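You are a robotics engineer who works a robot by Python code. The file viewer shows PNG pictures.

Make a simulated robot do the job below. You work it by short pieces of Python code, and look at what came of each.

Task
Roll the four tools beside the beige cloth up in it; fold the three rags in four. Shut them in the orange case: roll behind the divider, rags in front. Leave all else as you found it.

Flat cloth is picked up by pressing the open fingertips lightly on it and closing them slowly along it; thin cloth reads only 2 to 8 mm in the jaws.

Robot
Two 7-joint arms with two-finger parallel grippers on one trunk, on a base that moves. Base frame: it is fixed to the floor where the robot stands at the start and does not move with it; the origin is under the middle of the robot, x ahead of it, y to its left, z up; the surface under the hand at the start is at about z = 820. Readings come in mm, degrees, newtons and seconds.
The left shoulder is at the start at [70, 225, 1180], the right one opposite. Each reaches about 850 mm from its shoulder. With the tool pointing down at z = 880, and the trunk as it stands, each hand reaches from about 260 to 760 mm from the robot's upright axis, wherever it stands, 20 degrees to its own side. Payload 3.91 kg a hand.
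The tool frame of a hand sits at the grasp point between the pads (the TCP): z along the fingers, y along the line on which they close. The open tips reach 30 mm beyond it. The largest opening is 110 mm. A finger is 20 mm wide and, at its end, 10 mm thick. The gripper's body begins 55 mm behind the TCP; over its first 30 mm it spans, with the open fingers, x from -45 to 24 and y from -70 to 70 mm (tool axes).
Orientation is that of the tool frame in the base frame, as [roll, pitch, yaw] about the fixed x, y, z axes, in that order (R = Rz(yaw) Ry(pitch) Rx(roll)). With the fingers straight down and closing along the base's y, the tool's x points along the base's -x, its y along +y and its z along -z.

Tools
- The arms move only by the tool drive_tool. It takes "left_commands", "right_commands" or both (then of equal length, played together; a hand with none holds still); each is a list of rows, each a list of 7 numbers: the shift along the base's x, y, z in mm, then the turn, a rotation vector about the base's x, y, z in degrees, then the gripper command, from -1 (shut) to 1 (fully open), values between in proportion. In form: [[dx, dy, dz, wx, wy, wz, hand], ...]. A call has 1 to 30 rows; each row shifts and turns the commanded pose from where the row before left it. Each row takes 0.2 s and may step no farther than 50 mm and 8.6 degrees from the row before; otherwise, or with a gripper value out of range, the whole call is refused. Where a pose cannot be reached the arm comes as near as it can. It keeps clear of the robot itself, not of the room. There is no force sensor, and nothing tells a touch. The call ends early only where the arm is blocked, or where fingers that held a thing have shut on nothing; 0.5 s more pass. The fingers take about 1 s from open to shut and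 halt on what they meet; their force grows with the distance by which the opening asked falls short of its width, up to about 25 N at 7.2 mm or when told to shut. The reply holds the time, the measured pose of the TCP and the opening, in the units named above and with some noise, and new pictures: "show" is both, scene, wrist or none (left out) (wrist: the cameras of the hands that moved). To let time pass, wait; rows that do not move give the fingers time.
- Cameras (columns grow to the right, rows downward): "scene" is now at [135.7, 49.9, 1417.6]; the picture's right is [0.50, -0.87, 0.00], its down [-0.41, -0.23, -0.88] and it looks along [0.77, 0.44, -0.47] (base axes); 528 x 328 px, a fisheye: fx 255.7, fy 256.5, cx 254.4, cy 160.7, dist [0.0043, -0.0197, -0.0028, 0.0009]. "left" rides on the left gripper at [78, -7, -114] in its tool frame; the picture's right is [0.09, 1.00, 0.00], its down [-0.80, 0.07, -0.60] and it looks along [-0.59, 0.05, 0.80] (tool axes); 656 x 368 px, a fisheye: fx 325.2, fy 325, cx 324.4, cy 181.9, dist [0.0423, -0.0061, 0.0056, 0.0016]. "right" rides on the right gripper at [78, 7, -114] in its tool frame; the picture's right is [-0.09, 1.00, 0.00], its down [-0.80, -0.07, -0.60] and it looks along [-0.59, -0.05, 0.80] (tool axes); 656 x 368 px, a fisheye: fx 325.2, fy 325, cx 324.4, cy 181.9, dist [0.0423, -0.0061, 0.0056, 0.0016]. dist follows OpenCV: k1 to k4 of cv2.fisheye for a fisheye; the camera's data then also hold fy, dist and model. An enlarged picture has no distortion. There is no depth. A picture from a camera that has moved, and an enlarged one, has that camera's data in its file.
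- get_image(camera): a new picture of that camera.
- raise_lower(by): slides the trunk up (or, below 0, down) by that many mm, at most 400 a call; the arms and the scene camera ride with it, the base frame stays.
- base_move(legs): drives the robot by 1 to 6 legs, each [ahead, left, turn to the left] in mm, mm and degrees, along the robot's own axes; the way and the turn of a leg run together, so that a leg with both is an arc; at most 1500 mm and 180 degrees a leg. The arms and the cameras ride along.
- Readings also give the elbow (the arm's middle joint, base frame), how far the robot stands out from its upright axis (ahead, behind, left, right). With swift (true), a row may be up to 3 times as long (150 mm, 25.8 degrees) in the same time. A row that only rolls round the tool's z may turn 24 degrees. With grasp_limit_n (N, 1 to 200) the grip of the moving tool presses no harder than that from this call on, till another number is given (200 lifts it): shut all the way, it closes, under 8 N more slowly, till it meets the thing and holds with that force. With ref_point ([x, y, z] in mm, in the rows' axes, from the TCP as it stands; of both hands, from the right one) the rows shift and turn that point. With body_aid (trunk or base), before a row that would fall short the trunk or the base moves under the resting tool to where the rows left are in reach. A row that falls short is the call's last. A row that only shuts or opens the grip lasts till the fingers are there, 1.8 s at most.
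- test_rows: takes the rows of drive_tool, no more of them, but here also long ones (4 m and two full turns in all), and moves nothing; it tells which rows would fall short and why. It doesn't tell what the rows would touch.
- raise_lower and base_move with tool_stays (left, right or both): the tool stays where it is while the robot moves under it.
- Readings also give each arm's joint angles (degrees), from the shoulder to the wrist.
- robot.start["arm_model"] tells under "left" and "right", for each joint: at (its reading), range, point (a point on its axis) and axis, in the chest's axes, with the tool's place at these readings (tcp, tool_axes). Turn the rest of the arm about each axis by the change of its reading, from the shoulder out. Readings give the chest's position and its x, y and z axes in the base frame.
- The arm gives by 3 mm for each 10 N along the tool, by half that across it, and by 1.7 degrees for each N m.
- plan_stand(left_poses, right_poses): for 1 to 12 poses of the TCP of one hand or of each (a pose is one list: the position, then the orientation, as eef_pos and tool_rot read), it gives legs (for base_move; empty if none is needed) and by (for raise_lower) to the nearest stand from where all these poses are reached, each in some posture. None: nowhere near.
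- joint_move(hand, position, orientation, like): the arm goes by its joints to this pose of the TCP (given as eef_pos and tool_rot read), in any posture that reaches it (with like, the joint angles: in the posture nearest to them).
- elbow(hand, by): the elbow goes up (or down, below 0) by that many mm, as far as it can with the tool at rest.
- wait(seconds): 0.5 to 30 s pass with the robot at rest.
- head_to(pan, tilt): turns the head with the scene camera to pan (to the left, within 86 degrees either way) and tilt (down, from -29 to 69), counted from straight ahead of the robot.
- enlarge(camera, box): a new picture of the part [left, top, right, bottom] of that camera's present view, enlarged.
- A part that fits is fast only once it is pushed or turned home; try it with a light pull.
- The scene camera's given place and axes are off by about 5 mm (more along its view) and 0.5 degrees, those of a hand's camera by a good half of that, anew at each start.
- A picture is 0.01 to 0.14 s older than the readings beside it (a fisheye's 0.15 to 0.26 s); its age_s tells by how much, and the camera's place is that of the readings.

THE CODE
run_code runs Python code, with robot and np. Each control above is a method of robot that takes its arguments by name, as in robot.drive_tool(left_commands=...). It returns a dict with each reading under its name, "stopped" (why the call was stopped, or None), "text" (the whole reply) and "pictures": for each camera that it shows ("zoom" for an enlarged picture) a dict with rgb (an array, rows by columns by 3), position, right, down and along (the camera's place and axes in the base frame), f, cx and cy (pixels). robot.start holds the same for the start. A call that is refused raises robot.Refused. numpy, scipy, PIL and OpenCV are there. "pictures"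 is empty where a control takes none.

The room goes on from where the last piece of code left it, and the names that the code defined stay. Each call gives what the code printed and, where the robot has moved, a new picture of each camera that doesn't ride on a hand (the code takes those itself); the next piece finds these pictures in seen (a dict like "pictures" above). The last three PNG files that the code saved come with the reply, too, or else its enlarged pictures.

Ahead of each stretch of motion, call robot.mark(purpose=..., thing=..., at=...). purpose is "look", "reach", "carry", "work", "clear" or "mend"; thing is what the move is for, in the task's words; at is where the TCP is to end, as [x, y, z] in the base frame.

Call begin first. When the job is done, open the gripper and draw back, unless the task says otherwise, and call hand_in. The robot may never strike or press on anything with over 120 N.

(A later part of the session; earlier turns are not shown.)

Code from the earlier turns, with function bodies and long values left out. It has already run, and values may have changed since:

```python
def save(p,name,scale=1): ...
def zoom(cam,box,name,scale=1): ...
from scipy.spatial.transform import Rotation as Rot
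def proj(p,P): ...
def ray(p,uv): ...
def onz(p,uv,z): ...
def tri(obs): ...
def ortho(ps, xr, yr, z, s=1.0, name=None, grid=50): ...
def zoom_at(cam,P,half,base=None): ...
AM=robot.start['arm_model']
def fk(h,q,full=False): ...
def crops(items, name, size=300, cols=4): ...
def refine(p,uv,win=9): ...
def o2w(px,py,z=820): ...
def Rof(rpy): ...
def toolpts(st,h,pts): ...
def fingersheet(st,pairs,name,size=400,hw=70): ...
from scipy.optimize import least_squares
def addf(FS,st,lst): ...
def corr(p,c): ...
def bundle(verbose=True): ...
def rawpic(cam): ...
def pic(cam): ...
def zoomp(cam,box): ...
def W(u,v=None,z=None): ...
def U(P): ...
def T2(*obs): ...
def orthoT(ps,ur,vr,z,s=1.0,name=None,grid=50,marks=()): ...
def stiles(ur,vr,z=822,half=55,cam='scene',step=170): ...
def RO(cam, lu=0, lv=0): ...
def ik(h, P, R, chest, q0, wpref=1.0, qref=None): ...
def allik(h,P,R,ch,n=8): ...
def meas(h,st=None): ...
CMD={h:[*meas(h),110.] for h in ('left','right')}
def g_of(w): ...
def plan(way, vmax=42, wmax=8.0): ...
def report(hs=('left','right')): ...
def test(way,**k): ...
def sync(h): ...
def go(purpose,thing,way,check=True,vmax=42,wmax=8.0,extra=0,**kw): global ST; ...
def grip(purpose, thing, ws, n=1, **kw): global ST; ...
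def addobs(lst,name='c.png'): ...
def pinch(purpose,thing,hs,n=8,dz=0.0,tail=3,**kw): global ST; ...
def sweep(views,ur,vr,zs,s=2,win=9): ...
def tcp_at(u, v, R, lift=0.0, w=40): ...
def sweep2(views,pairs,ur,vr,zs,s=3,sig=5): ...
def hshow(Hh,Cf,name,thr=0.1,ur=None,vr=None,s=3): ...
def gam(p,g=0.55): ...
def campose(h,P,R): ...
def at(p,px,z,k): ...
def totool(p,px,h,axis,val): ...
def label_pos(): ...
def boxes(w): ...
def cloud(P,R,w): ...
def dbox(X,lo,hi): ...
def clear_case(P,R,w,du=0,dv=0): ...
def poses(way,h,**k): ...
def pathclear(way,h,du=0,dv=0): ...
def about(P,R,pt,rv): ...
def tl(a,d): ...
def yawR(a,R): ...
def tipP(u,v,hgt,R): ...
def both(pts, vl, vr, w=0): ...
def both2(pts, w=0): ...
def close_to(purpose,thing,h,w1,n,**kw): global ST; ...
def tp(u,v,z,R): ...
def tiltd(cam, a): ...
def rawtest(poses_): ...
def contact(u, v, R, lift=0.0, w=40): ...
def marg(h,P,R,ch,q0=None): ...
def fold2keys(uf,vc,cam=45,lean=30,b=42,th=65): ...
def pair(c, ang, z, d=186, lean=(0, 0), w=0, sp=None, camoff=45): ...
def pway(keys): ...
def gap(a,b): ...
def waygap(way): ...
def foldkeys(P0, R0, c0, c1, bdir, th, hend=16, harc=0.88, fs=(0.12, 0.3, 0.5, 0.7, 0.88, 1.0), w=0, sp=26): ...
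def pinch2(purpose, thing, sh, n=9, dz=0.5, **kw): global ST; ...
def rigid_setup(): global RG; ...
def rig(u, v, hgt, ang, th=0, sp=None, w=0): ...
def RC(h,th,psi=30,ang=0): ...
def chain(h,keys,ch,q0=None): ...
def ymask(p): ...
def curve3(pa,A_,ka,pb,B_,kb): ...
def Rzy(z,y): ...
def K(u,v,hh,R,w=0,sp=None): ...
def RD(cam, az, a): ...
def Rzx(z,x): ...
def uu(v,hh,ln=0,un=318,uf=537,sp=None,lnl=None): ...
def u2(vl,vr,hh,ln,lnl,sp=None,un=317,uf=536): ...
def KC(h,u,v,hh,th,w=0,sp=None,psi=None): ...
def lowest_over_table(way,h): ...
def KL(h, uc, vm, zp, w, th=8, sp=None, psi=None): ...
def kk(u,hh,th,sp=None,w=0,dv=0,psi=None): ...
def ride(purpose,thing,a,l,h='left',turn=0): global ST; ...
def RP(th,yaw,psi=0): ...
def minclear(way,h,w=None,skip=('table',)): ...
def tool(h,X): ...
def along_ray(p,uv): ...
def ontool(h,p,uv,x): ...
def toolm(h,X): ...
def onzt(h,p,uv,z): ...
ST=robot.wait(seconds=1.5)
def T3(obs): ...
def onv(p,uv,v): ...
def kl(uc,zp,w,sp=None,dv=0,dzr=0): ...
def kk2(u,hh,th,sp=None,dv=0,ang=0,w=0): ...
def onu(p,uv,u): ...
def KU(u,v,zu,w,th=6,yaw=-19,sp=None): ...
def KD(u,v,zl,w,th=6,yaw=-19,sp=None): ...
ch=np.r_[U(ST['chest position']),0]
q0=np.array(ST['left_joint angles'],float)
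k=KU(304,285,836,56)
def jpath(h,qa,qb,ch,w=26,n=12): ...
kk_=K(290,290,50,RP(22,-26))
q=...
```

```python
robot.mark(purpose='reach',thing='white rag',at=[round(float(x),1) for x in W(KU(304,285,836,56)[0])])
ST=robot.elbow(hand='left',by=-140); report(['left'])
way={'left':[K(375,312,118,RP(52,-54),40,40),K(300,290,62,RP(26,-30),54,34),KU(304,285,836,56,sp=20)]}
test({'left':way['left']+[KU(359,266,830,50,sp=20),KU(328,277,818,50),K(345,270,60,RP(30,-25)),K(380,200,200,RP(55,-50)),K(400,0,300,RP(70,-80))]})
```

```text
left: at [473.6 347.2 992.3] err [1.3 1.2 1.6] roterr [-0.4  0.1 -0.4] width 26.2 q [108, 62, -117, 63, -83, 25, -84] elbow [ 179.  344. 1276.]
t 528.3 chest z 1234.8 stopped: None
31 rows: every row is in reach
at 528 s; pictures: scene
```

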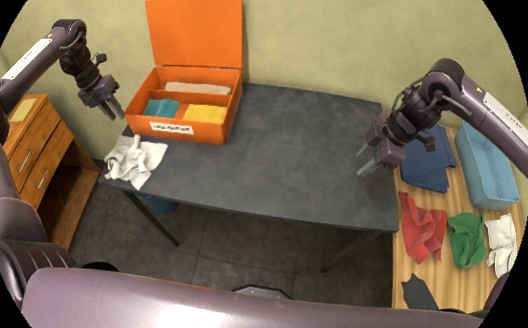

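```python
test(way)
test({'left':way['left']+[KU(359,266,830,50,sp=20)]})
test({'left':way['left'][:1]})
q=np.array(ST['left_joint angles'],float)
for P,R,w in poses(way,'left'):
    q,e,el=ik('left',P,R,ch,q,qref=q); print(P.round(),q.round(),round(e,1),el.round())
```

```text
14 rows: left hand would fall short: row 13, 14 (row 13: joint 2, 3 at its end (1 is at the shoulder); short by 20.0 mm and 5.0 degrees; another posture of the arm reaches the last pose; with body_aid the robot looks for a place from which the rows are in reach)
17 rows: left hand would fall short: row 13, 14, 15, 16, 17 (row 13: joint 2, 3 at its end (1 is at the shoulder); short by 21.0 mm and 5.0 degrees; another posture of the arm reaches the last pose; with body_aid the robot looks for a place from which the rows are in reach)
5 rows: every row is in reach
[458. 344. 987.] [ 107.   69. -115.   69.  -80.   25.  -78.] 0.0 [ 153.  358. 1267.]
[437. 340. 983.] [ 107.   77. -113.   76.  -76.   26.  -71.] 0.0 [ 115.  373. 1255.]
[413. 336. 978.] [ 107.   85. -112.   84.  -72.   26.  -65.] 0.0 [  73.  383. 1242.]
[388. 332. 971.] [ 107.   94. -113.   91.  -68.   27.  -59.] 0.0 [  30.  386. 1229.]
[366. 327. 964.] [ 108.  102. -114.   97.  -63.   28.  -55.] 0.0 [ -10.  382. 1215.]
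[343. 322. 954.] [ 109.  111. -117.  102.  -57.   27.  -53.] 0.0 [ -55.  371. 1198.]
[318. 316. 940.] [ 110.  121. -120.  107.  -52.   27.  -53.] 0.0 [ -99.  351. 1179.]
[295. 310. 924.] [ 111.  130. -125.  110.  -46.   27.  -55.] 0.0 [-135.  325. 1161.]
[280. 305. 907.] [ 113.  138. -130.  110.  -41.   29.  -57.] 0.0 [-159.  299. 1142.]
[276. 302. 889.] [ 116.  142. -135.  108.  -37.   30.  -59.] 0.0 [-169.  280. 1123.]
[275. 300. 868.] [ 120.  145. -141.  104.  -34.   33.  -63.] 0.0 [-169.  267. 1104.]
[274. 298. 844.] [ 123.  147. -147.  100.  -29.   37.  -66.] 0.0 [-166.  258. 1087.]
[273. 297. 824.] [ 126.  147. -147.   94.  -32.   42.  -68.] 25.8 [-157.  258. 1077.]
[273. 296. 811.] [ 130.  147. -147.   89.  -36.   46.  -71.] 48.2 [-147.  258. 1065.]
at 528 s; pictures: scene
```

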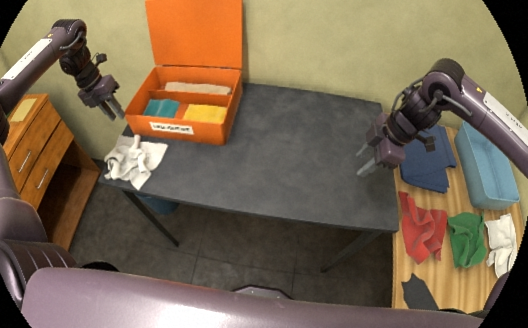

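```python
rgL=np.array(AM['left']['range'])
def track(h,q,keys,ch,step=25):
    rg=np.array(AM[h]['range']); T,A=fk(h,q); P0=T+ch[:3]; R0=A; out=[]
    for k in keys:
        P1,R1=k[0],k[1]; rv=Rot.from_matrix(R1@R0.T).as_rotvec(); n=int(max(np.linalg.norm(P1-P0)/step,np.degrees(np.linalg.norm(rv))/7,1))+1; me=0;mm=99
        for f in np.linspace(0,1,n+1)[1:]:
            q,e,el=ik(h,P0+(P1-P0)*f,Rot.from_rotvec(rv*f).as_matrix()@R0,ch,q,qref=q); me=max(me,e); mm=min(mm,np.minimum(q-rg[:,0],rg[:,1]-q).min())
        out.append((round(me),round(mm),q.round().astype(int).tolist(),el.round().tolist())); P0,R0=P1,R1
    return q,out
def lower(h,q,ch,by):
    rg=np.array(AM[h]['range']); T,A,pts,_=fk(h,q,True); z0=pts[3][2]
    for dz in np.arange(5,by+1,5):
        def f(x):
            T2,A2,p2,_=fk(h,x,True); return np.r_[T2-T,Rot.from_matrix(A2@A.T).as_rotvec()*300,(p2[3][2]-(z0-dz))*.3,(x-q)*.01]
        s=least_squares(f,np.clip(q,rg[:,0]+1.5,rg[:,1]-1.5),bounds=(rg[:,0]+1,rg[:,1]-1),max_nfev=30)
        if np.linalg.norm(s.fun[:7])>.5: return q,dz-5
        q=s.x
    return q,by
q0=np.array(ST['left_joint angles'],float)
rest=[K(300,290,62,RP(26,-30)),KU(304,285,836,56),KU(359,266,830,50),KU(328,277,818,50),K(345,270,60,RP(30,-25)),K(380,200,200,RP(55,-50)),K(400,-100,300,RP(70,-80))]
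for mid in [K(440,300,130,RP(45,-45)),K(420,300,125,RP(50,-30)),K(400,305,120,RP(52,-54))]:
    q,o=track('left',q0,[mid],ch); print(o)
    q,d=lower('left',q,ch,160); print('lowered',d,q.round())
    q,o=track('left',q,rest,ch)
    for x in o: print('   ',x)
```

```text
[(0, 3, [103, 98, -114, 96, -46, 29, -39], [9.0, 385.0, 1223.0])]
lowered 45 [ 144.  104. -145.   94.  -59.   23.  -46.]
    (0, 0, [124, 147, -131, 108, -52, 25, -64], [-164.0, 262.0, 1089.0])
    (48, 0, [130, 147, -147, 89, -35, 46, -71], [-147.0, 258.0, 1065.0])
    (65, 0, [139, 147, -147, 88, -42, 39, -72], [-119.0, 258.0, 1040.0])
    (63, 0, [138, 147, -147, 83, -45, 44, -77], [-120.0, 258.0, 1041.0])
    (40, 0, [123, 141, -137, 114, -39, 14, -52], [-150.0, 284.0, 1100.0])
    (0, 10, [127, 103, -115, 120, -73, 16, -27], [-6.0, 381.0, 1199.0])
    (0, 12, [128, 38, -104, 112, -65, 32, 3], [230.0, 253.0, 1385.0])
[(0, 4, [107, 106, -115, 108, -48, 11, -26], [-30.0, 379.0, 1209.0])]
lowered 145 [ 165.  128. -141.  103.  -83.   -8.  -40.]
    (0, 0, [124, 147, -131, 108, -52, 25, -64], [-164.0, 262.0, 1089.0])
    (48, 0, [130, 147, -147, 89, -35, 46, -71], [-147.0, 258.0, 1065.0])
    (65, 0, [139, 147, -147, 88, -42, 39, -72], [-119.0, 258.0, 1040.0])
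    (63, 0, [138, 147, -147, 83, -45, 44, -77], [-120.0, 258.0, 1041.0])
    (40, 0, [123, 141, -137, 114, -39, 14, -52], [-150.0, 284.0, 1100.0])
    (0, 10, [127, 103, -115, 120, -73, 16, -27], [-6.0, 381.0, 1199.0])
    (0, 12, [128, 38, -104, 112, -65, 32, 3], [230.0, 253.0, 1385.0])
[(0, 3, [106, 98, -114, 95, -60, 28, -51], [10.0, 385.0, 1222.0])]
lowered 45 [ 147.  104. -145.   92.  -72.   21.  -57.]
    (0, 0, [124, 147, -131, 108, -52, 25, -64], [-164.0, 262.0, 1089.0])
    (48, 0, [130, 147, -147, 89, -35, 46, -71], [-147.0, 258.0, 1065.0])
    (65, 0, [139, 147, -147, 88, -42, 39, -72], [-119.0, 258.0, 1040.0])
    (63, 0, [138, 147, -147, 83, -45, 44, -77], [-120.0, 258.0, 1041.0])
    (40, 0, [123, 141, -137, 114, -39, 14, -52], [-150.0, 284.0, 1100.0])
    (0, 10, [127, 103, -115, 120, -73, 16, -27], [-6.0, 381.0, 1199.0])
    (0, 12, [128, 38, -104, 112, -65, 32, 3], [230.0, 253.0, 1385.0])
at 528 s; pictures: none, as the robot has not moved
```

```python
import itertools,time
t0=time.time()
rest=[K(305,270,62,RP(26,-25)),KU(304,285,836,56),KU(359,266,830,50),KU(328,277,818,50),K(345,270,60,RP(30,-25)),K(380,200,200,RP(55,-50)),K(400,-100,300,RP(70,-80))]
for (u,v,hh),(th,yaw) in itertools.product([(450,250,130),(440,190,120)],[(75,-40),(60,-20),(70,-60)]):
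    mid=K(u,v,hh,RP(th,yaw))
    q,o=track('left',q0,[mid],ch,step=40); qa=q
    q,d=lower('left',q,ch,150)
    q2,o2=track('left',q,rest[:3],ch,step=40)
    print((u,v,hh,th,yaw),qa.round(),'low',d,q.round(),[(x[0],x[1]) for x in o2],q2.round(), round(time.time()-t0))
```

```text
(450, 250, 130, 75, -40) [ 106.   77. -109.   99.  -72.    8.  -17.] low 50 [ 63.  75. -57.  96. -83.  -0. -21.] [(0, 15), (0, 0), (0, 5)] [  7.  71. -91.  80.  75.  17. -11.] 1
(450, 250, 130, 60, -20) [ 104.   92. -110.  113.  -55.   -2.   -1.] low 10 [ 140.   93. -145.  112.  -57.   -3.   -2.] [(0, 0), (48, 0), (65, 0)] [ 139.  147. -147.   88.  -42.   39.  -72.] 1
(450, 250, 130, 70, -60) [ 105.   77. -110.   94.  -70.   17.  -42.] low 50 [ 62.  75. -56.  91. -82.   8. -46.] [(0, 16), (0, 0), (0, 5)] [  7.  71. -91.  80.  75.  17. -11.] 2
(440, 190, 120, 75, -40) [ 104.   74. -108.  107.  -69.    4.   -7.] low 65 [ 58.  72. -54. 105. -83.  -5. -11.] [(0, 16), (0, 0), (0, 5)] [  7.  71. -91.  80.  75.  17. -11.] 2
(440, 190, 120, 60, -20) [ 102.   88. -111.  121.  -53.   -9.    8.] low 150 [  3.  59.   8. 117. -83. -24.  -3.] [(0, 5), (0, 17), (0, 21)] [-27.  12.  43.  84. -61.  26. -93.] 3
(440, 190, 120, 70, -60) [ 103.   76. -109.  103.  -66.   13.  -31.] low 75 [ 49.  72. -44. 100. -83.   2. -37.] [(0, 18), (0, 0), (0, 5)] [  7.  71. -91.  80.  75.  17. -11.] 4
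at 528 s; pictures: none, as the robot has not moved
```

```python
way={'left':[K(438,235,122,RP(67,-48),44,34)]}
assert minclear(way,'left')>30
go('reach','white rag',way)
ST=robot.elbow(hand='left',by=-140); report(['left'])
way={'left':[K(350,252,100,RP(42,-32),54,36),K(300,274,58,RP(22,-23),56,30),KU(304,285,836,56,sp=20)]}
test(way); test({'left':way['left']+[KU(359,266,830,50,sp=20),KU(328,277,818,50,sp=20)]})
```

```text
{'front': 60.5, 'rear': 269.0, 'right': 173.5, 'left': 66.7, 'div': 216.4, 'floor': 137.8, 'lid': 238.9, 'wall': 270.4, 'table': 111.5}
5 rows: every row is in reach
left: at [431.3 244.  972.9] err [1.1 0.3 1.9] roterr [-0.2 -0.1 -0.4] width 44.5 q [104, 84, -108, 104, -65, 11, -27] elbow [  77.  383. 1242.]
t 529.9 chest z 1236.1 stopped: None
left: at [430.4 245.3 972.7] err [0.3 1.6 1.7] roterr [-0.4 -0.1 -0.4] width 44.5 q [24, 73, -15, 100, -83, 0, -34] elbow [  82.  373. 1160.]
t 532.7 chest z 1235.6 stopped: None
11 rows: every row is in reach
16 rows: every row is in reach
at 533 s; pictures: scene
```

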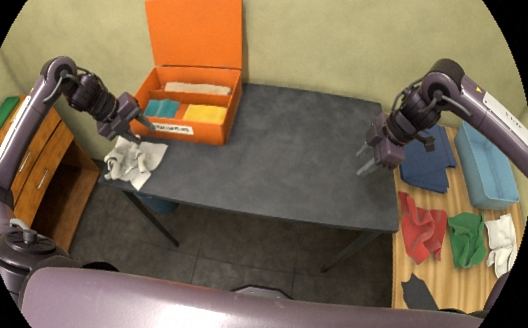

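```python
print(lowest_over_table(way,'left'))
go('reach','white rag',way,extra=1)
pl=pic('left'); save(pl,'l.png',1.5)
zl=zoomp('left',[220,0,440,200]); save(zl,'zl.png')
T=stiles((290,420),(200,330),822,step=130)
orthoT(T,(270,420),(200,350),822,s=5,name='o.png',grid=20)
```

```text
30.6
11 rows: every row is in reach
left: at [274.3 296.5 813.7] err [1.3 0.8 2.4] roterr [ 0.2 -0.4 -0.2] width 54.3 q [-5, 73, -85, 80, 82, 20, -9] elbow [  20.  368. 1130.]
t 535.8 chest z 1234.5 stopped: None
at 536 s; pictures: scene, l.png, zl.png, o.png
```

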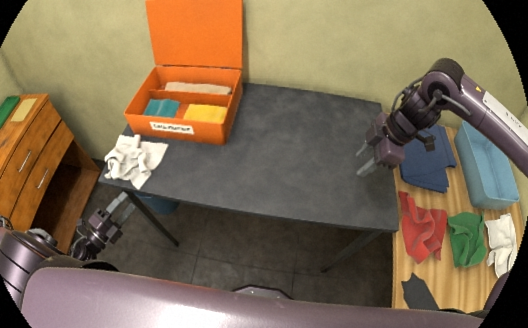

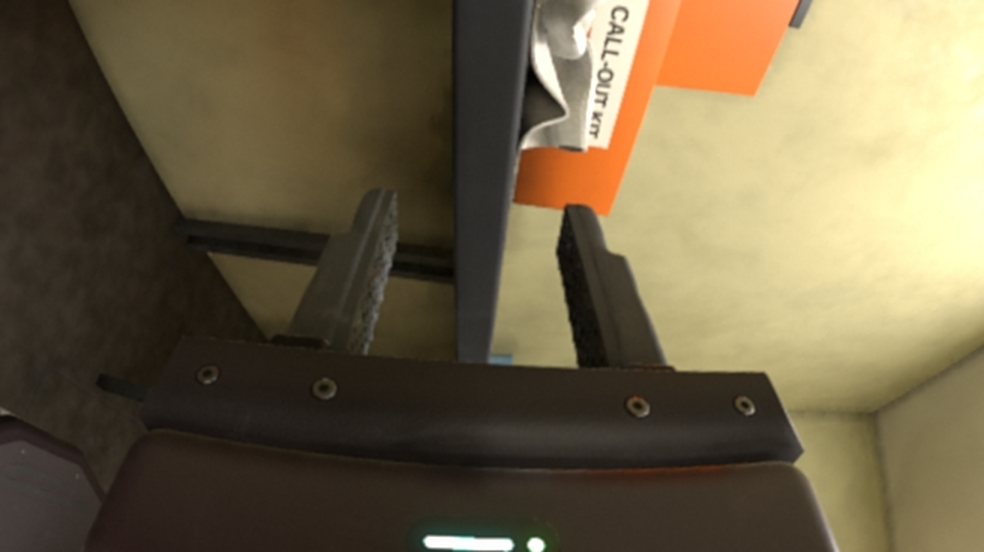

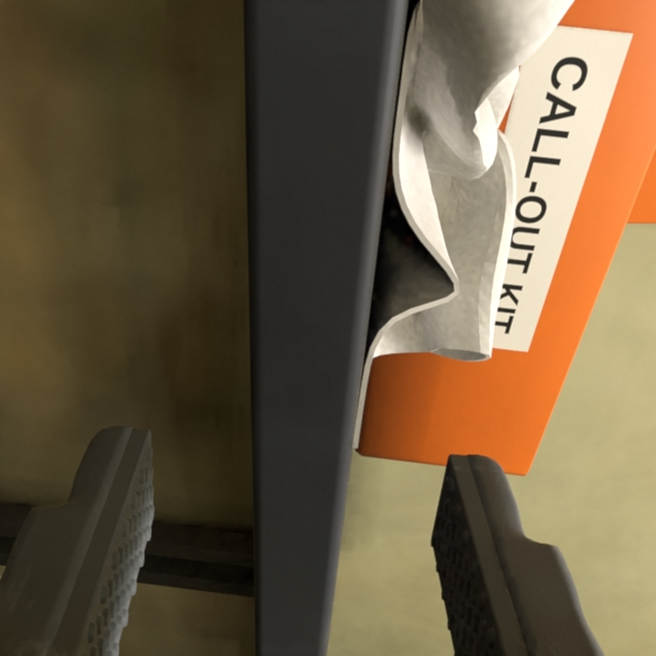

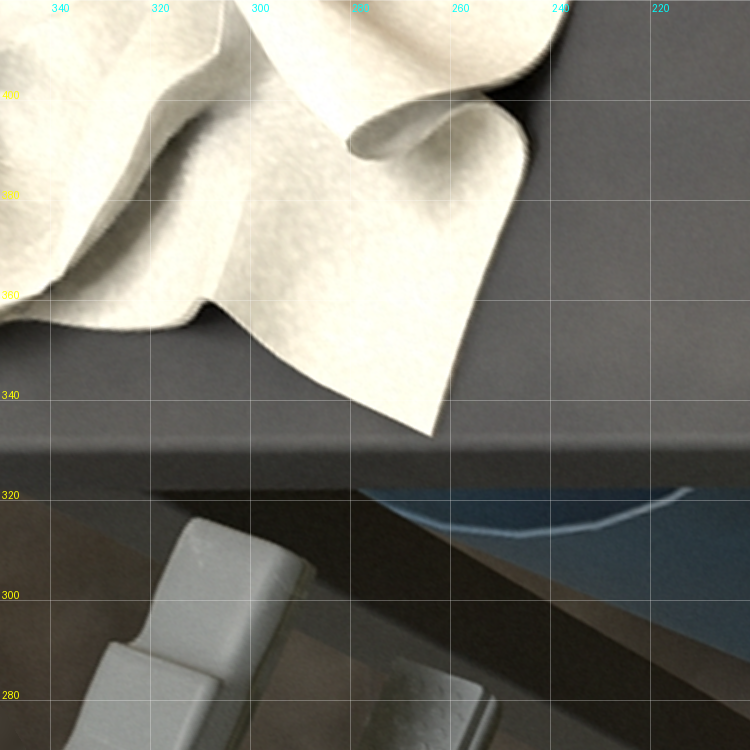

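```python
way={'left':[KU(345,270,831,48,sp=22),KU(358,265.3,827,44,sp=12),KU(358,265.3,816.5,44,sp=6)]}
go('reach','white rag',way,extra=1)
go('work','white rag',{'left':[KU(326.4,276.2,816.8,44,sp=7)]},extra=0)
zl=zoomp('left',[240,20,440,220]); save(zl,'zl.png')
T=stiles((290,420),(200,330),822,step=130)
orthoT(T,(270,420),(200,350),822,s=5,name='o.png',grid=20)
```

```text
5 rows: every row is in reach
left: at [328.6 276.3 802.1] err [1.  0.6 4.3] roterr [-0.  -0.7 -0.2] width 45.2 q [1, 70, -82, 79, 73, 20, -12] elbow [  32.  362. 1113.]
t 537.2 chest z 1234.7 stopped: None
5 rows: every row is in reach
left: at [297.7 287.4 801.9] err [1.7 0.7 3.8] roterr [ 0.1 -0.8 -0.2] width 44.8 q [-8, 70, -76, 78, 76, 22, -11] elbow [  15.  362. 1116.]
t 538.5 chest z 1234.6 stopped: None
at 539 s; pictures: scene, zl.png, o.png
```

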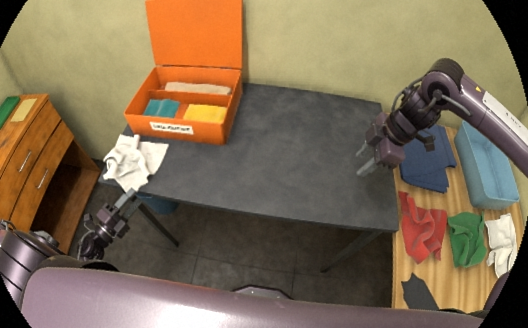

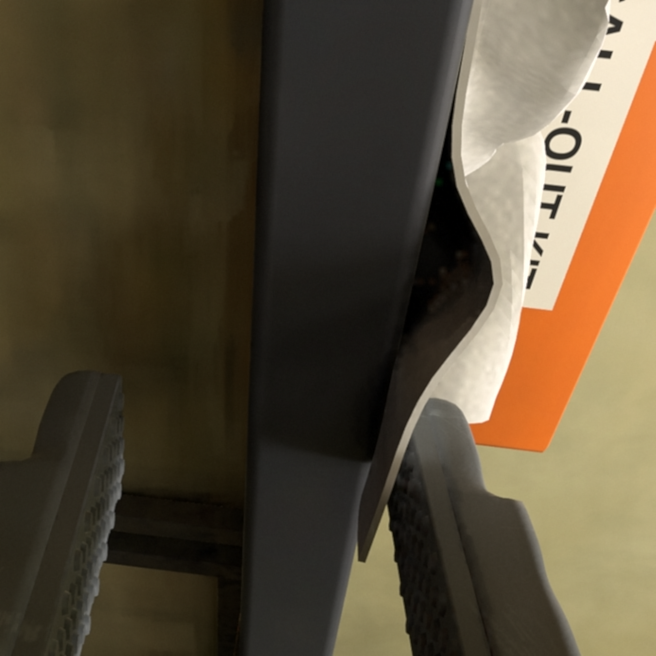

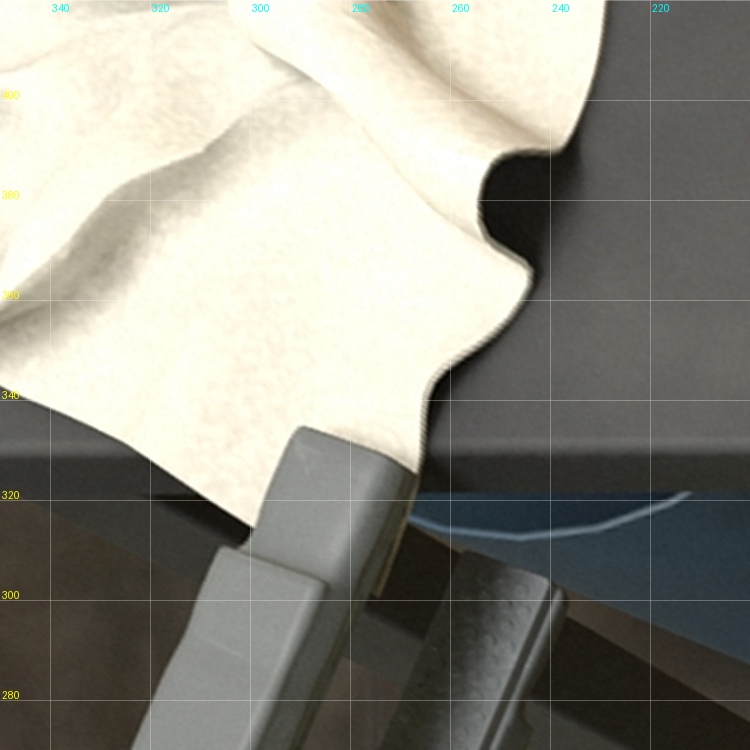

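```python
go('reach','white rag',{'left':[KU(325.5,276.5,820,22,sp=5),KU(325.5,276.5,821,4,sp=5)]})
grip('reach','white rag',{'left':0})
zl=zoomp('left',[240,20,440,220]); save(zl,'zl.png')
T=stiles((290,420),(200,330),822,step=130)
orthoT(T,(270,420),(200,350),822,s=5,name='o.png',grid=20)
ch=np.r_[U(ST['chest position']),0]
way={'left':[K(335,262,45,RP(18,-22),0,14),K(350,215,150,RP(38,-40),0,30),K(375,110,270,RP(52,-70),0,36),K(400,-20,305,RP(60,-100),0,36)]}
test(way)
```

```text
5 rows: every row is in reach
left: at [297.3 286.7 823.7] err [0.2 0.4 1.6] roterr [ 0.2 -0.3 -0.2] width 4.2 q [-9, 75, -76, 85, 75, 21, -13] elbow [  17.  372. 1140.]
t 540.0 chest z 1234.6 stopped: None
left: at [297.2 286.9 824. ] err [0.1 0.7 1.9] roterr [ 0.1 -0.3 -0.2] width 1.5 q [-9, 75, -76, 85, 75, 21, -13] elbow [  17.  372. 1140.]
t 540.8 chest z 1234.7 stopped: None
17 rows: every row is in reach
at 541 s; pictures: scene, zl.png, o.png
```

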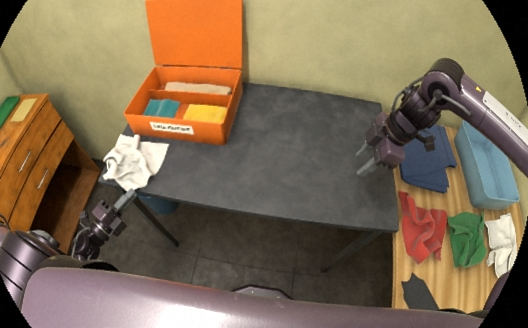

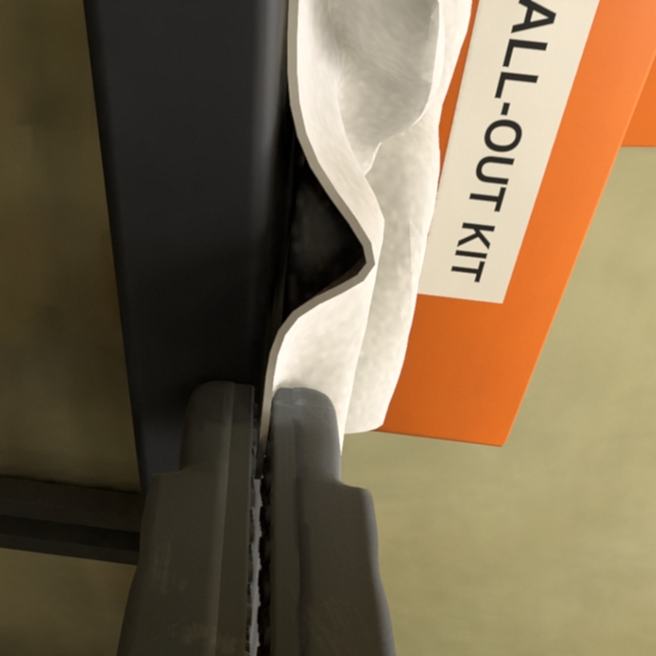

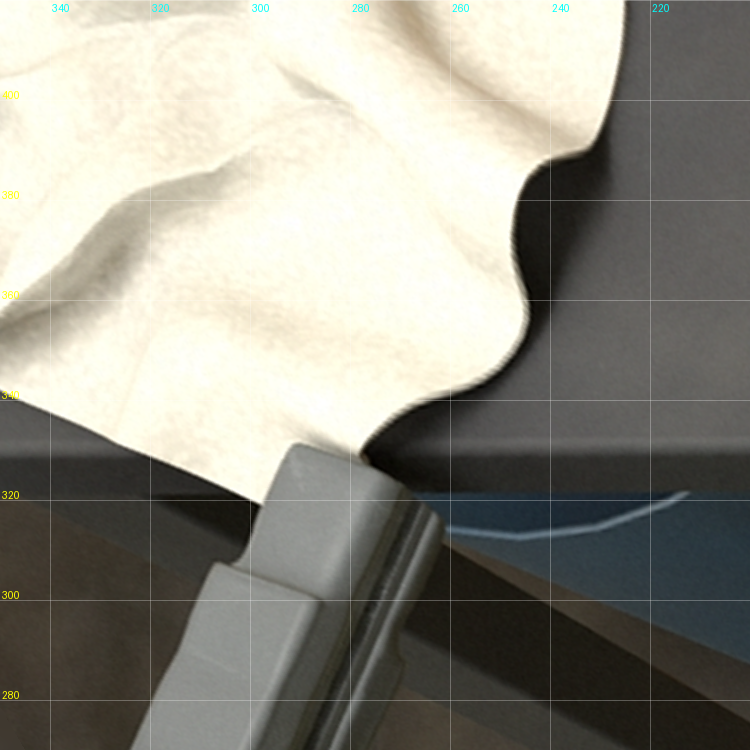

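```python
Pr,Rr,_=CMD['right']
way={'left':[K(345,264,45,RP(18,-22),0,12),K(375,235,150,RP(38,-38),0,26),K(400,130,265,RP(56,-68),0,32),K(420,0,312,RP(72,-105),0,32),K(430,-100,320,RP(80,-140),0,22)],
     'right':[(Pr,Rr,40),(Pr,Rr,40),K(425,-312,122,RO(-90,0,28),40),K(430,-308,122,RO(-90,0,46),40),K(435,-300,120,RO(-90,0,62),40)]}
test(way); waygap(way); minclear(way,'left'); print(lowest_over_table(way,'right'))
q,o=track('left',np.array(ST['left_joint angles'],float),way['left'],ch)
for x in o: print(x)
q,o=track('right',np.array(ST['right_joint angles'],float),way['right'][2:],ch)
for x in o: print(x)
```

```text
25 rows: left hand would fall short: row 22, 23, 24, 25 (row 22: joint 2, 5 at its end (1 is at the shoulder); short by 9.0 mm and 2.0 degrees; another posture of the arm reaches the last pose; with body_aid the robot looks for a place from which the rows are in reach)
hand gap 264.6
{'front': 147.6, 'rear': 386.0, 'right': 217.2, 'left': 193.4, 'div': 311.8, 'floor': 177.5, 'lid': 293.3, 'wall': 288.9, 'table': -38.9}
94.6
(0, 14, [-6, 95, -74, 106, 58, 14, -16], [35.0, 386.0, 1241.0])
(0, 19, [-4, 128, -55, 122, 29, 21, -5], [52.0, 331.0, 1407.0])
(0, 0, [-4, 147, -19, 121, 6, 44, 2], [64.0, 254.0, 1482.0])
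(0, 0, [-28, 147, 38, 105, -46, 55, -31], [165.0, 238.0, 1456.0])
(60, 0, [-59, 147, 83, 100, -84, 36, -69], [254.0, 232.0, 1371.0])
(0, 17, [94, 61, -100, 106, -63, 19, 48], [191.0, -618.0, 1241.0])
(0, 26, [86, 67, -99, 101, -49, 33, 42], [163.0, -634.0, 1222.0])
(0, 39, [77, 68, -98, 96, -35, 46, 41], [156.0, -635.0, 1201.0])
at 541 s; pictures: scene
```

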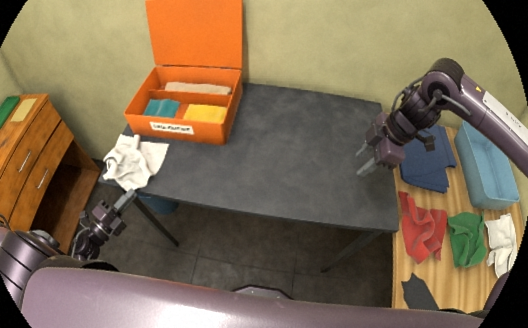

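```python
qL=np.array(ST['left_joint angles'],float)
for ks in ([K(350,250,30,RP(10,-19),0,12),K(385,150,80,RP(18,-22),0,26),K(410,20,170,RP(32,-42),0,32),K(425,-70,270,RP(55,-80),0,32),K(430,-110,320,RP(75,-130),0,22)],
           [K(360,250,30,RP(10,-19),0,12),K(410,160,90,RP(18,-22),0,26),K(440,30,180,RP(32,-42),0,32),K(450,-60,270,RP(55,-80),0,32),K(450,-100,320,RP(70,-120),0,22)]):
    q,o=track('left',qL,ks,ch)
    for x in o: print(x)
    test({'left':ks})
```

```text
(0, 13, [-6, 84, -75, 99, 66, 15, -19], [29.0, 382.0, 1185.0])
(0, 21, [0, 92, -69, 123, 46, -1, -30], [36.0, 386.0, 1230.0])
(0, 6, [17, 93, -43, 138, -11, -9, -13], [42.0, 385.0, 1244.0])
(0, 0, [78, 48, -54, 111, -84, 13, -16], [238.0, 299.0, 1202.0])
(0, 0, [125, 18, -106, 82, -84, 47, -66], [270.0, 159.0, 1399.0])
26 rows: every row is in reach
(0, 12, [-5, 84, -74, 99, 64, 14, -18], [30.0, 381.0, 1183.0])
(0, 22, [3, 93, -66, 122, 41, -1, -26], [37.0, 386.0, 1235.0])
(0, 11, [22, 89, -41, 133, -18, -7, -11], [50.0, 385.0, 1225.0])
(0, 0, [80, 47, -57, 105, -84, 14, -21], [242.0, 295.0, 1208.0])
(0, 0, [121, 22, -103, 79, -84, 47, -60], [275.0, 179.0, 1381.0])
26 rows: every row is in reach
at 541 s; pictures: scene
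```

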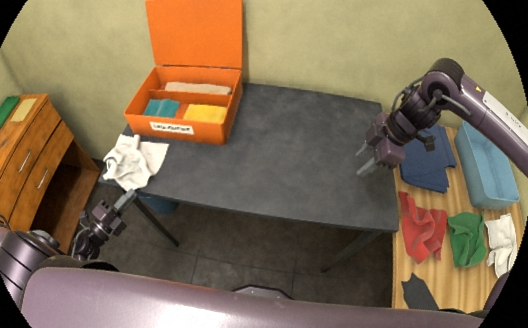

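```python
Pr,Rr,_=CMD['right']
way={'left':[K(352,252,30,RP(10,-19),0,10),K(388,150,85,RP(18,-22),0,24),K(412,20,175,RP(32,-42),0,30),K(426,-70,272,RP(55,-80),0,30),K(430,-110,318,RP(74,-126),0,18)],
     'right':[(Pr,Rr,40),(Pr,Rr,40),K(425,-312,122,RO(-90,0,28),40),K(430,-308,122,RO(-90,0,46),40),K(435,-300,120,RO(-90,0,62),40)]}
go('carry','white rag',way,extra=2)
ps=pic('scene'); pl=pic('left'); pr=pic('right')
save(ps,'s.png',2); save(pl,'l.png',1.5); save(pr,'r.png',1.5)
```

```text
28 rows: every row is in reach
left: at [ 436.2 -102.3 1170.1] err [1.4 1.  1.9] roterr [-0.3  0.2 -0.3] width 1.5 q [124, 20, -104, 84, -84, 46, -61] elbow [ 269.  172. 1394.]
right: at [ 434.2 -326.2  957.4] err [-0.8  0.3  1.9] roterr [ 0.1  0.1 -0. ] width 40.7 q [76, 69, -96, 97, -36, 46, 41] elbow [ 151. -637. 1203.]
t 547.8 chest z 1235.1 stopped: None
at 548 s; pictures: scene, s.png, l.png, r.png
```

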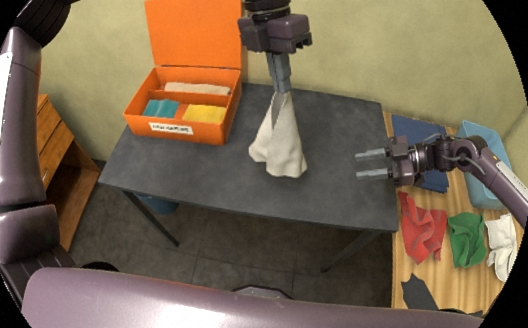

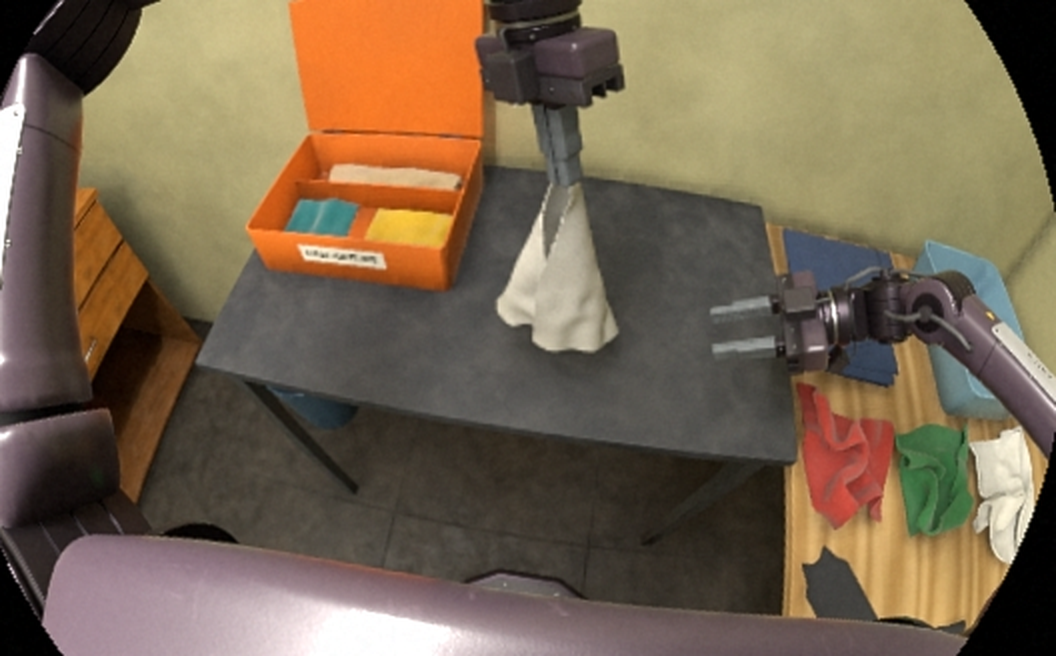

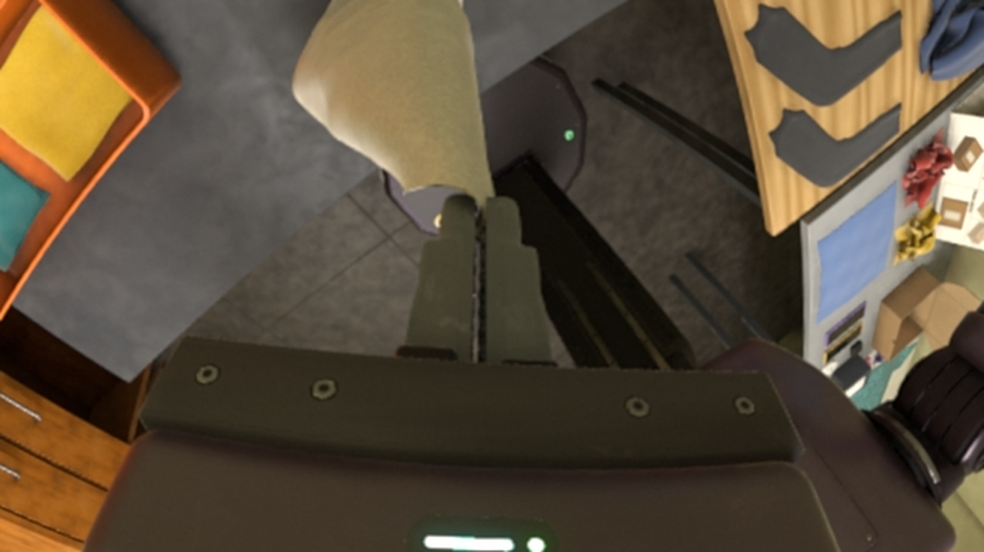

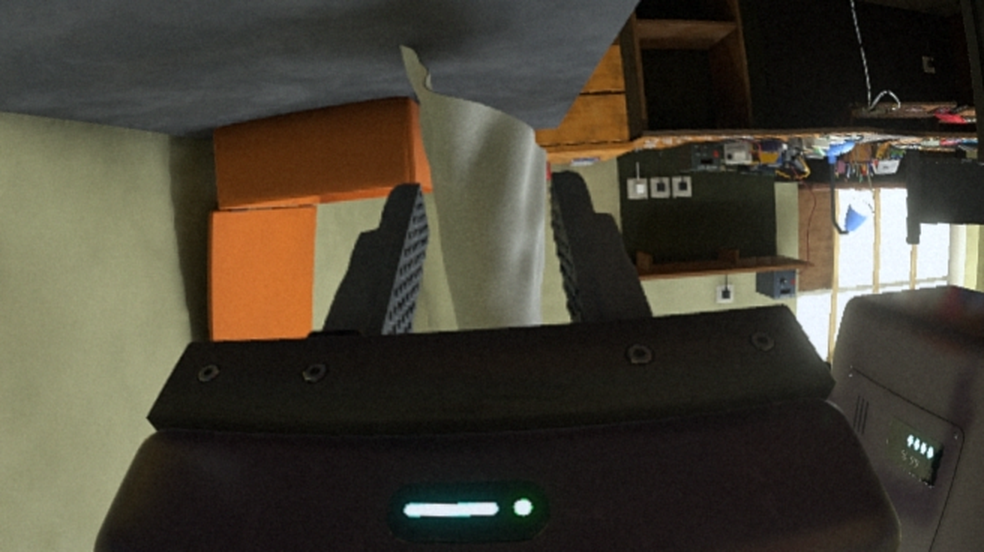

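```python
ST=robot.wait(seconds=5)
zs=zoomp('scene',[225,80,335,190]); save(zs,'zs.png',1.6)
zr=zoomp('right',[210,0,430,220]); save(zr,'zr.png',1.3)
zl=zoomp('left',[170,0,400,200]); save(zl,'zl.png',1.2)
```

```text
at 555 s; pictures: scene, zs.png, zr.png, zl.png
```

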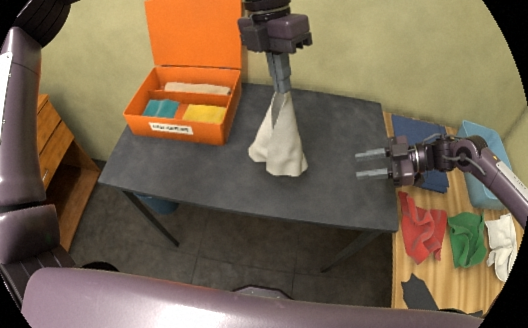

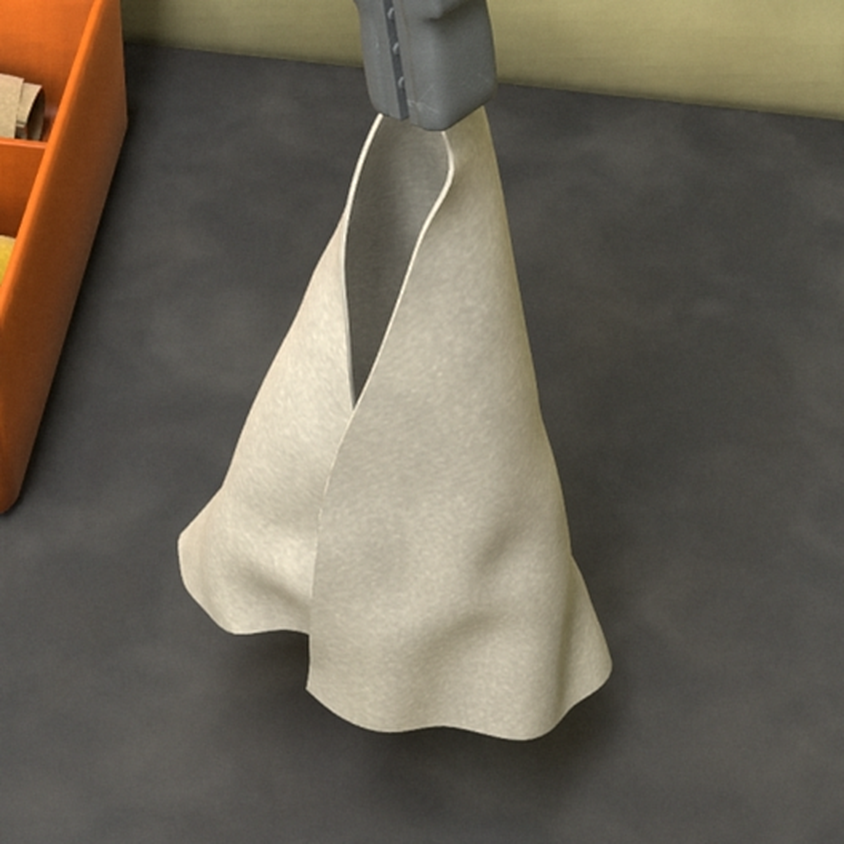

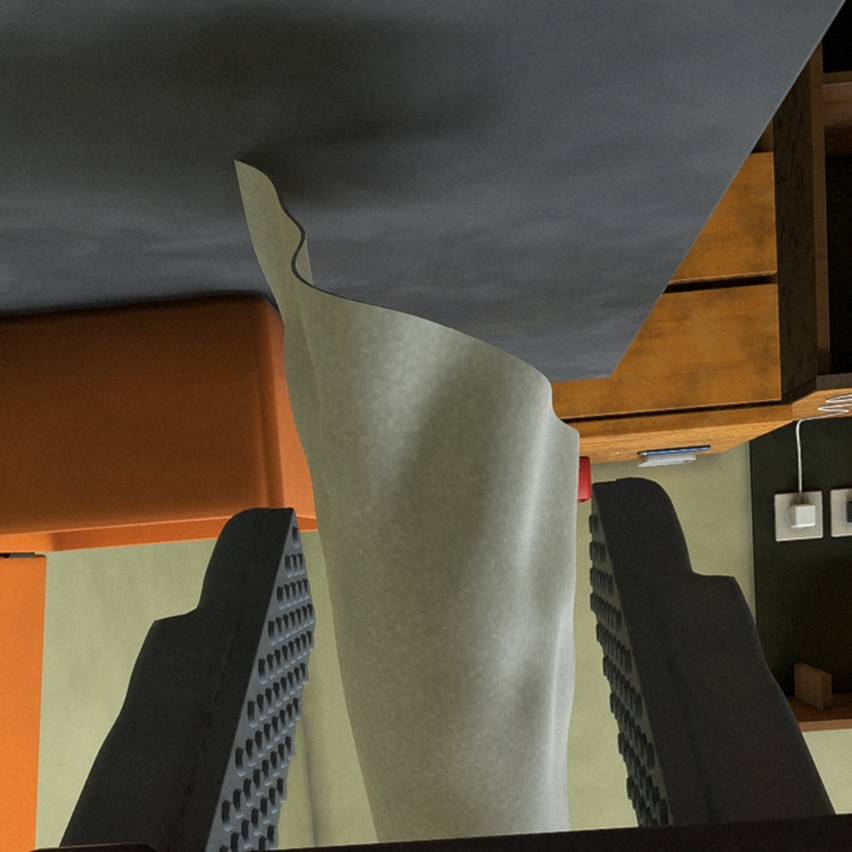

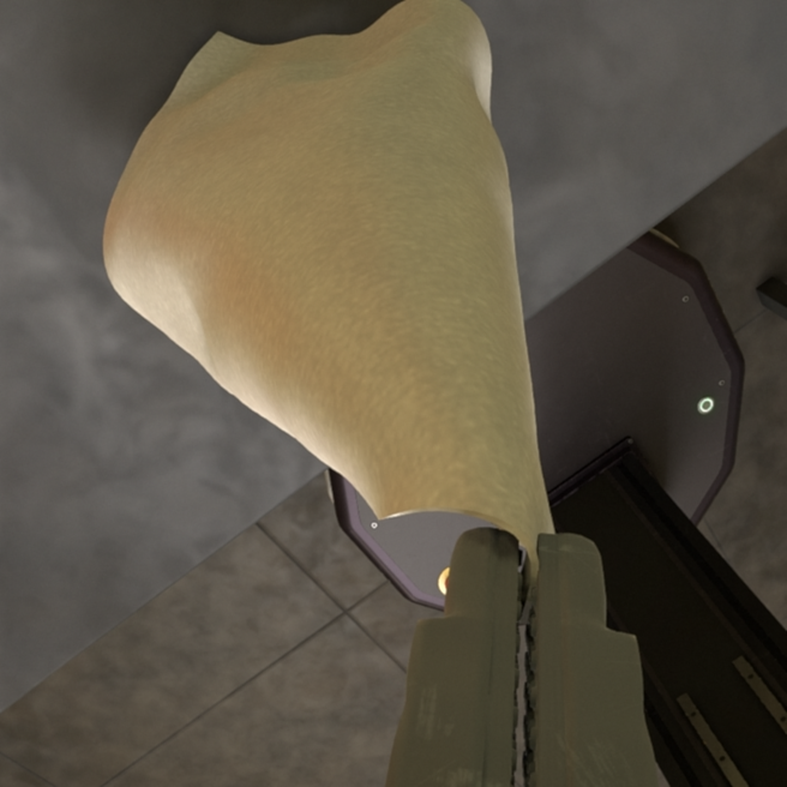

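```python
z1=zoomp('scene',[262,70,302,110]); save(z1,'z1.png',1.5)
z2=zoomp('left',[280,95,360,175]); save(z2,'z2.png',1.2)
zs=zoomp('scene',[240,130,320,190]); save(zs,'zs.png',1.6); print(zs['rgb'].shape)
print(ST['left_width'])
```

```text
(528, 528, 3)
1.5
at 555 s; pictures: z1.png, z2.png, zs.png
```

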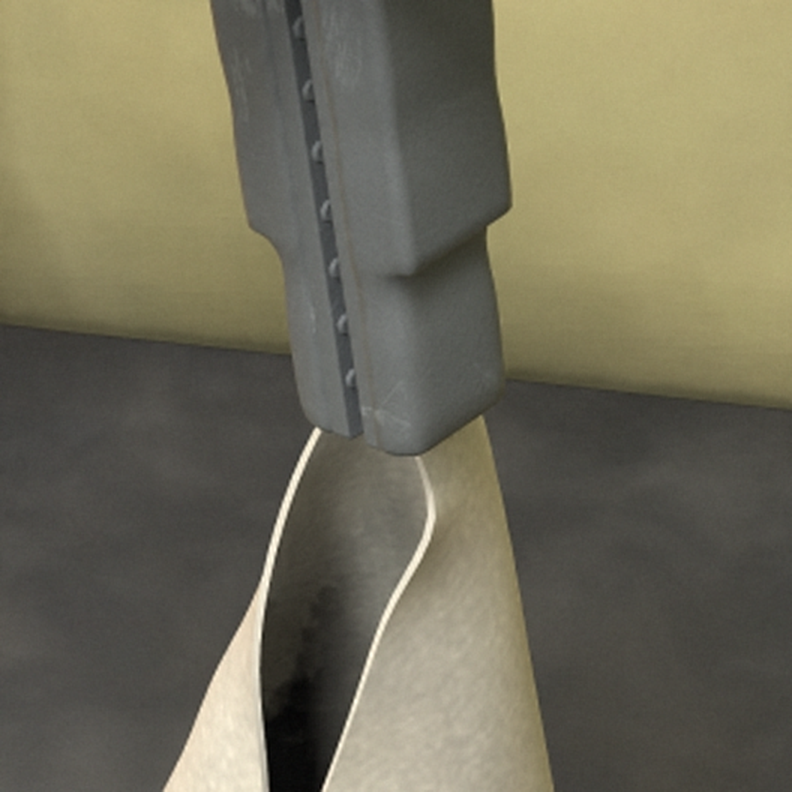

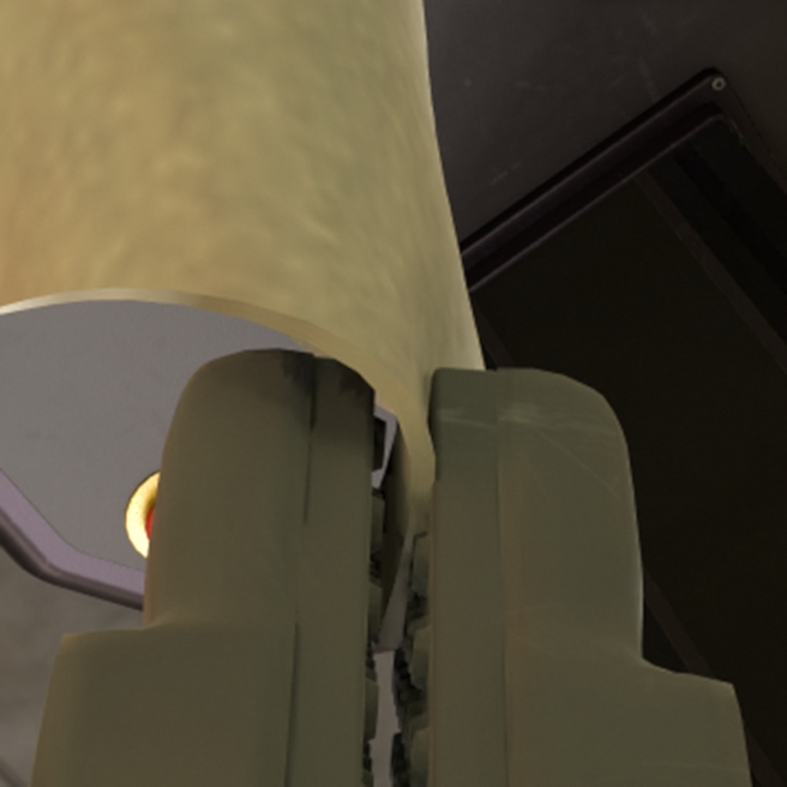

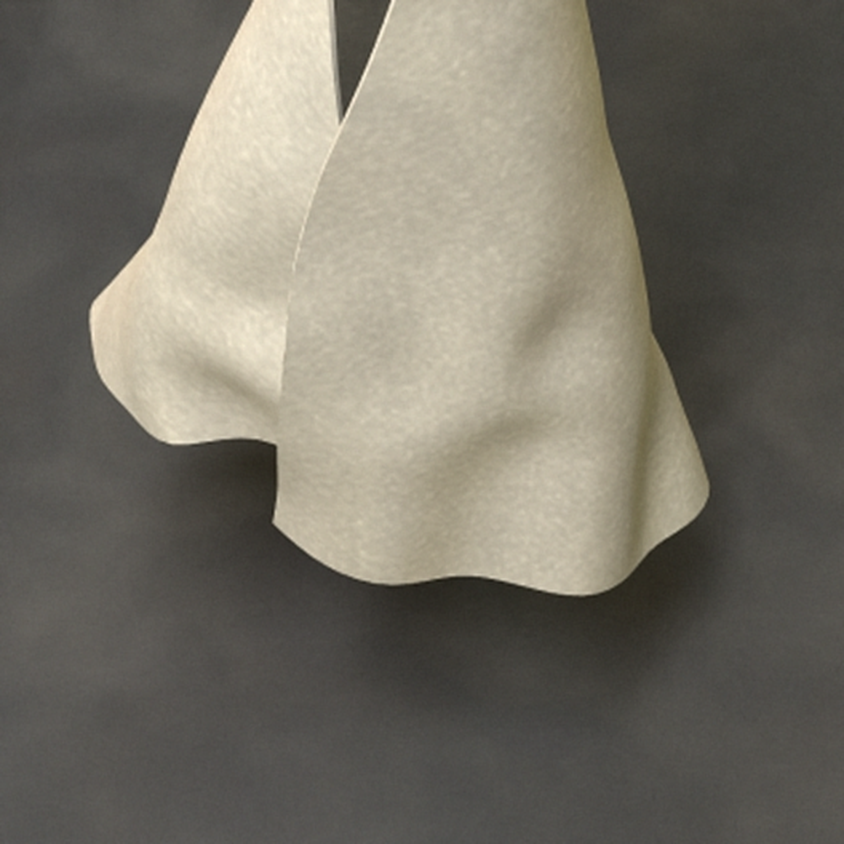

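```python
Pl,Rl=meas('left'); tip=Pl+30*Rl[:,2]; print('tip',tip.round(1))
def at_dist(p,uv,C,L):
    o,d=along_ray(p,uv); b=d@(o-C); c=(o-C)@(o-C)-L*L; s=np.sqrt(max(b*b-c,0)); return (o+d*(-b+s)).round(1)
for name,uv,L in [('corner',(272,522),226),('hem1',(330,566),227),('hem2',(390,585),229),('hem3',(470,576),232),('hem4',(590,596),238),('hem5',(708,490),255),('B',(275,443),228),('B2',(170,443),236),('B3',(90,315),250)]:
    print(name,at_dist(zs,np.array(uv)/1.6,tip,L))
zr=zoomp('right',[210,0,430,220]); save(zr,'zr.png',1.3)
for uv in [(578,432),(550,385),(450,328),(300,275),(234,160)]:
    uv=np.array(uv)/1.3
    print(uv.round(),[onv(zr,uv,v) for v in (-85,-110,-150)])
```

```text
tip [ 431.2 -109.3 1141.3]
corner [407.4 -89.9 917.4]
hem1 [ 398.5 -104.5  916.7]
hem2 [ 396.9 -118.4  915.1]
hem3 [ 403.9 -135.9  912.5]
hem4 [ 404.3 -163.2  911.1]
hem5 [ 445.1 -189.1  899.5]
B [430.8 -87.  914.4]
B2 [429.4 -62.4 910. ]
B3 [466.5 -35.9 904.9]
[445. 332.] [array([397.2, -85. , 904.8]), array([ 399.2, -110. ,  907.2]), array([ 402.3, -150. ,  911.1])]
[423. 296.] [array([405.4, -85. , 888.8]), array([ 406.9, -110. ,  892.3]), array([ 409.2, -150. ,  897.9])]
[346. 252.] [array([437.1, -85. , 867.7]), array([ 436.5, -110. ,  872.6]), array([ 435.4, -150. ,  880.4])]
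[231. 212.] [array([485.3, -85. , 846.4]), array([ 481.4, -110. ,  852.7]), array([ 475.3, -150. ,  862.8])]
[180. 123.] [array([503.4, -85. , 808.7]), array([ 498.3, -110. ,  817.5]), array([ 490.3, -150. ,  831.6])]
at 555 s; pictures: zr.png
```

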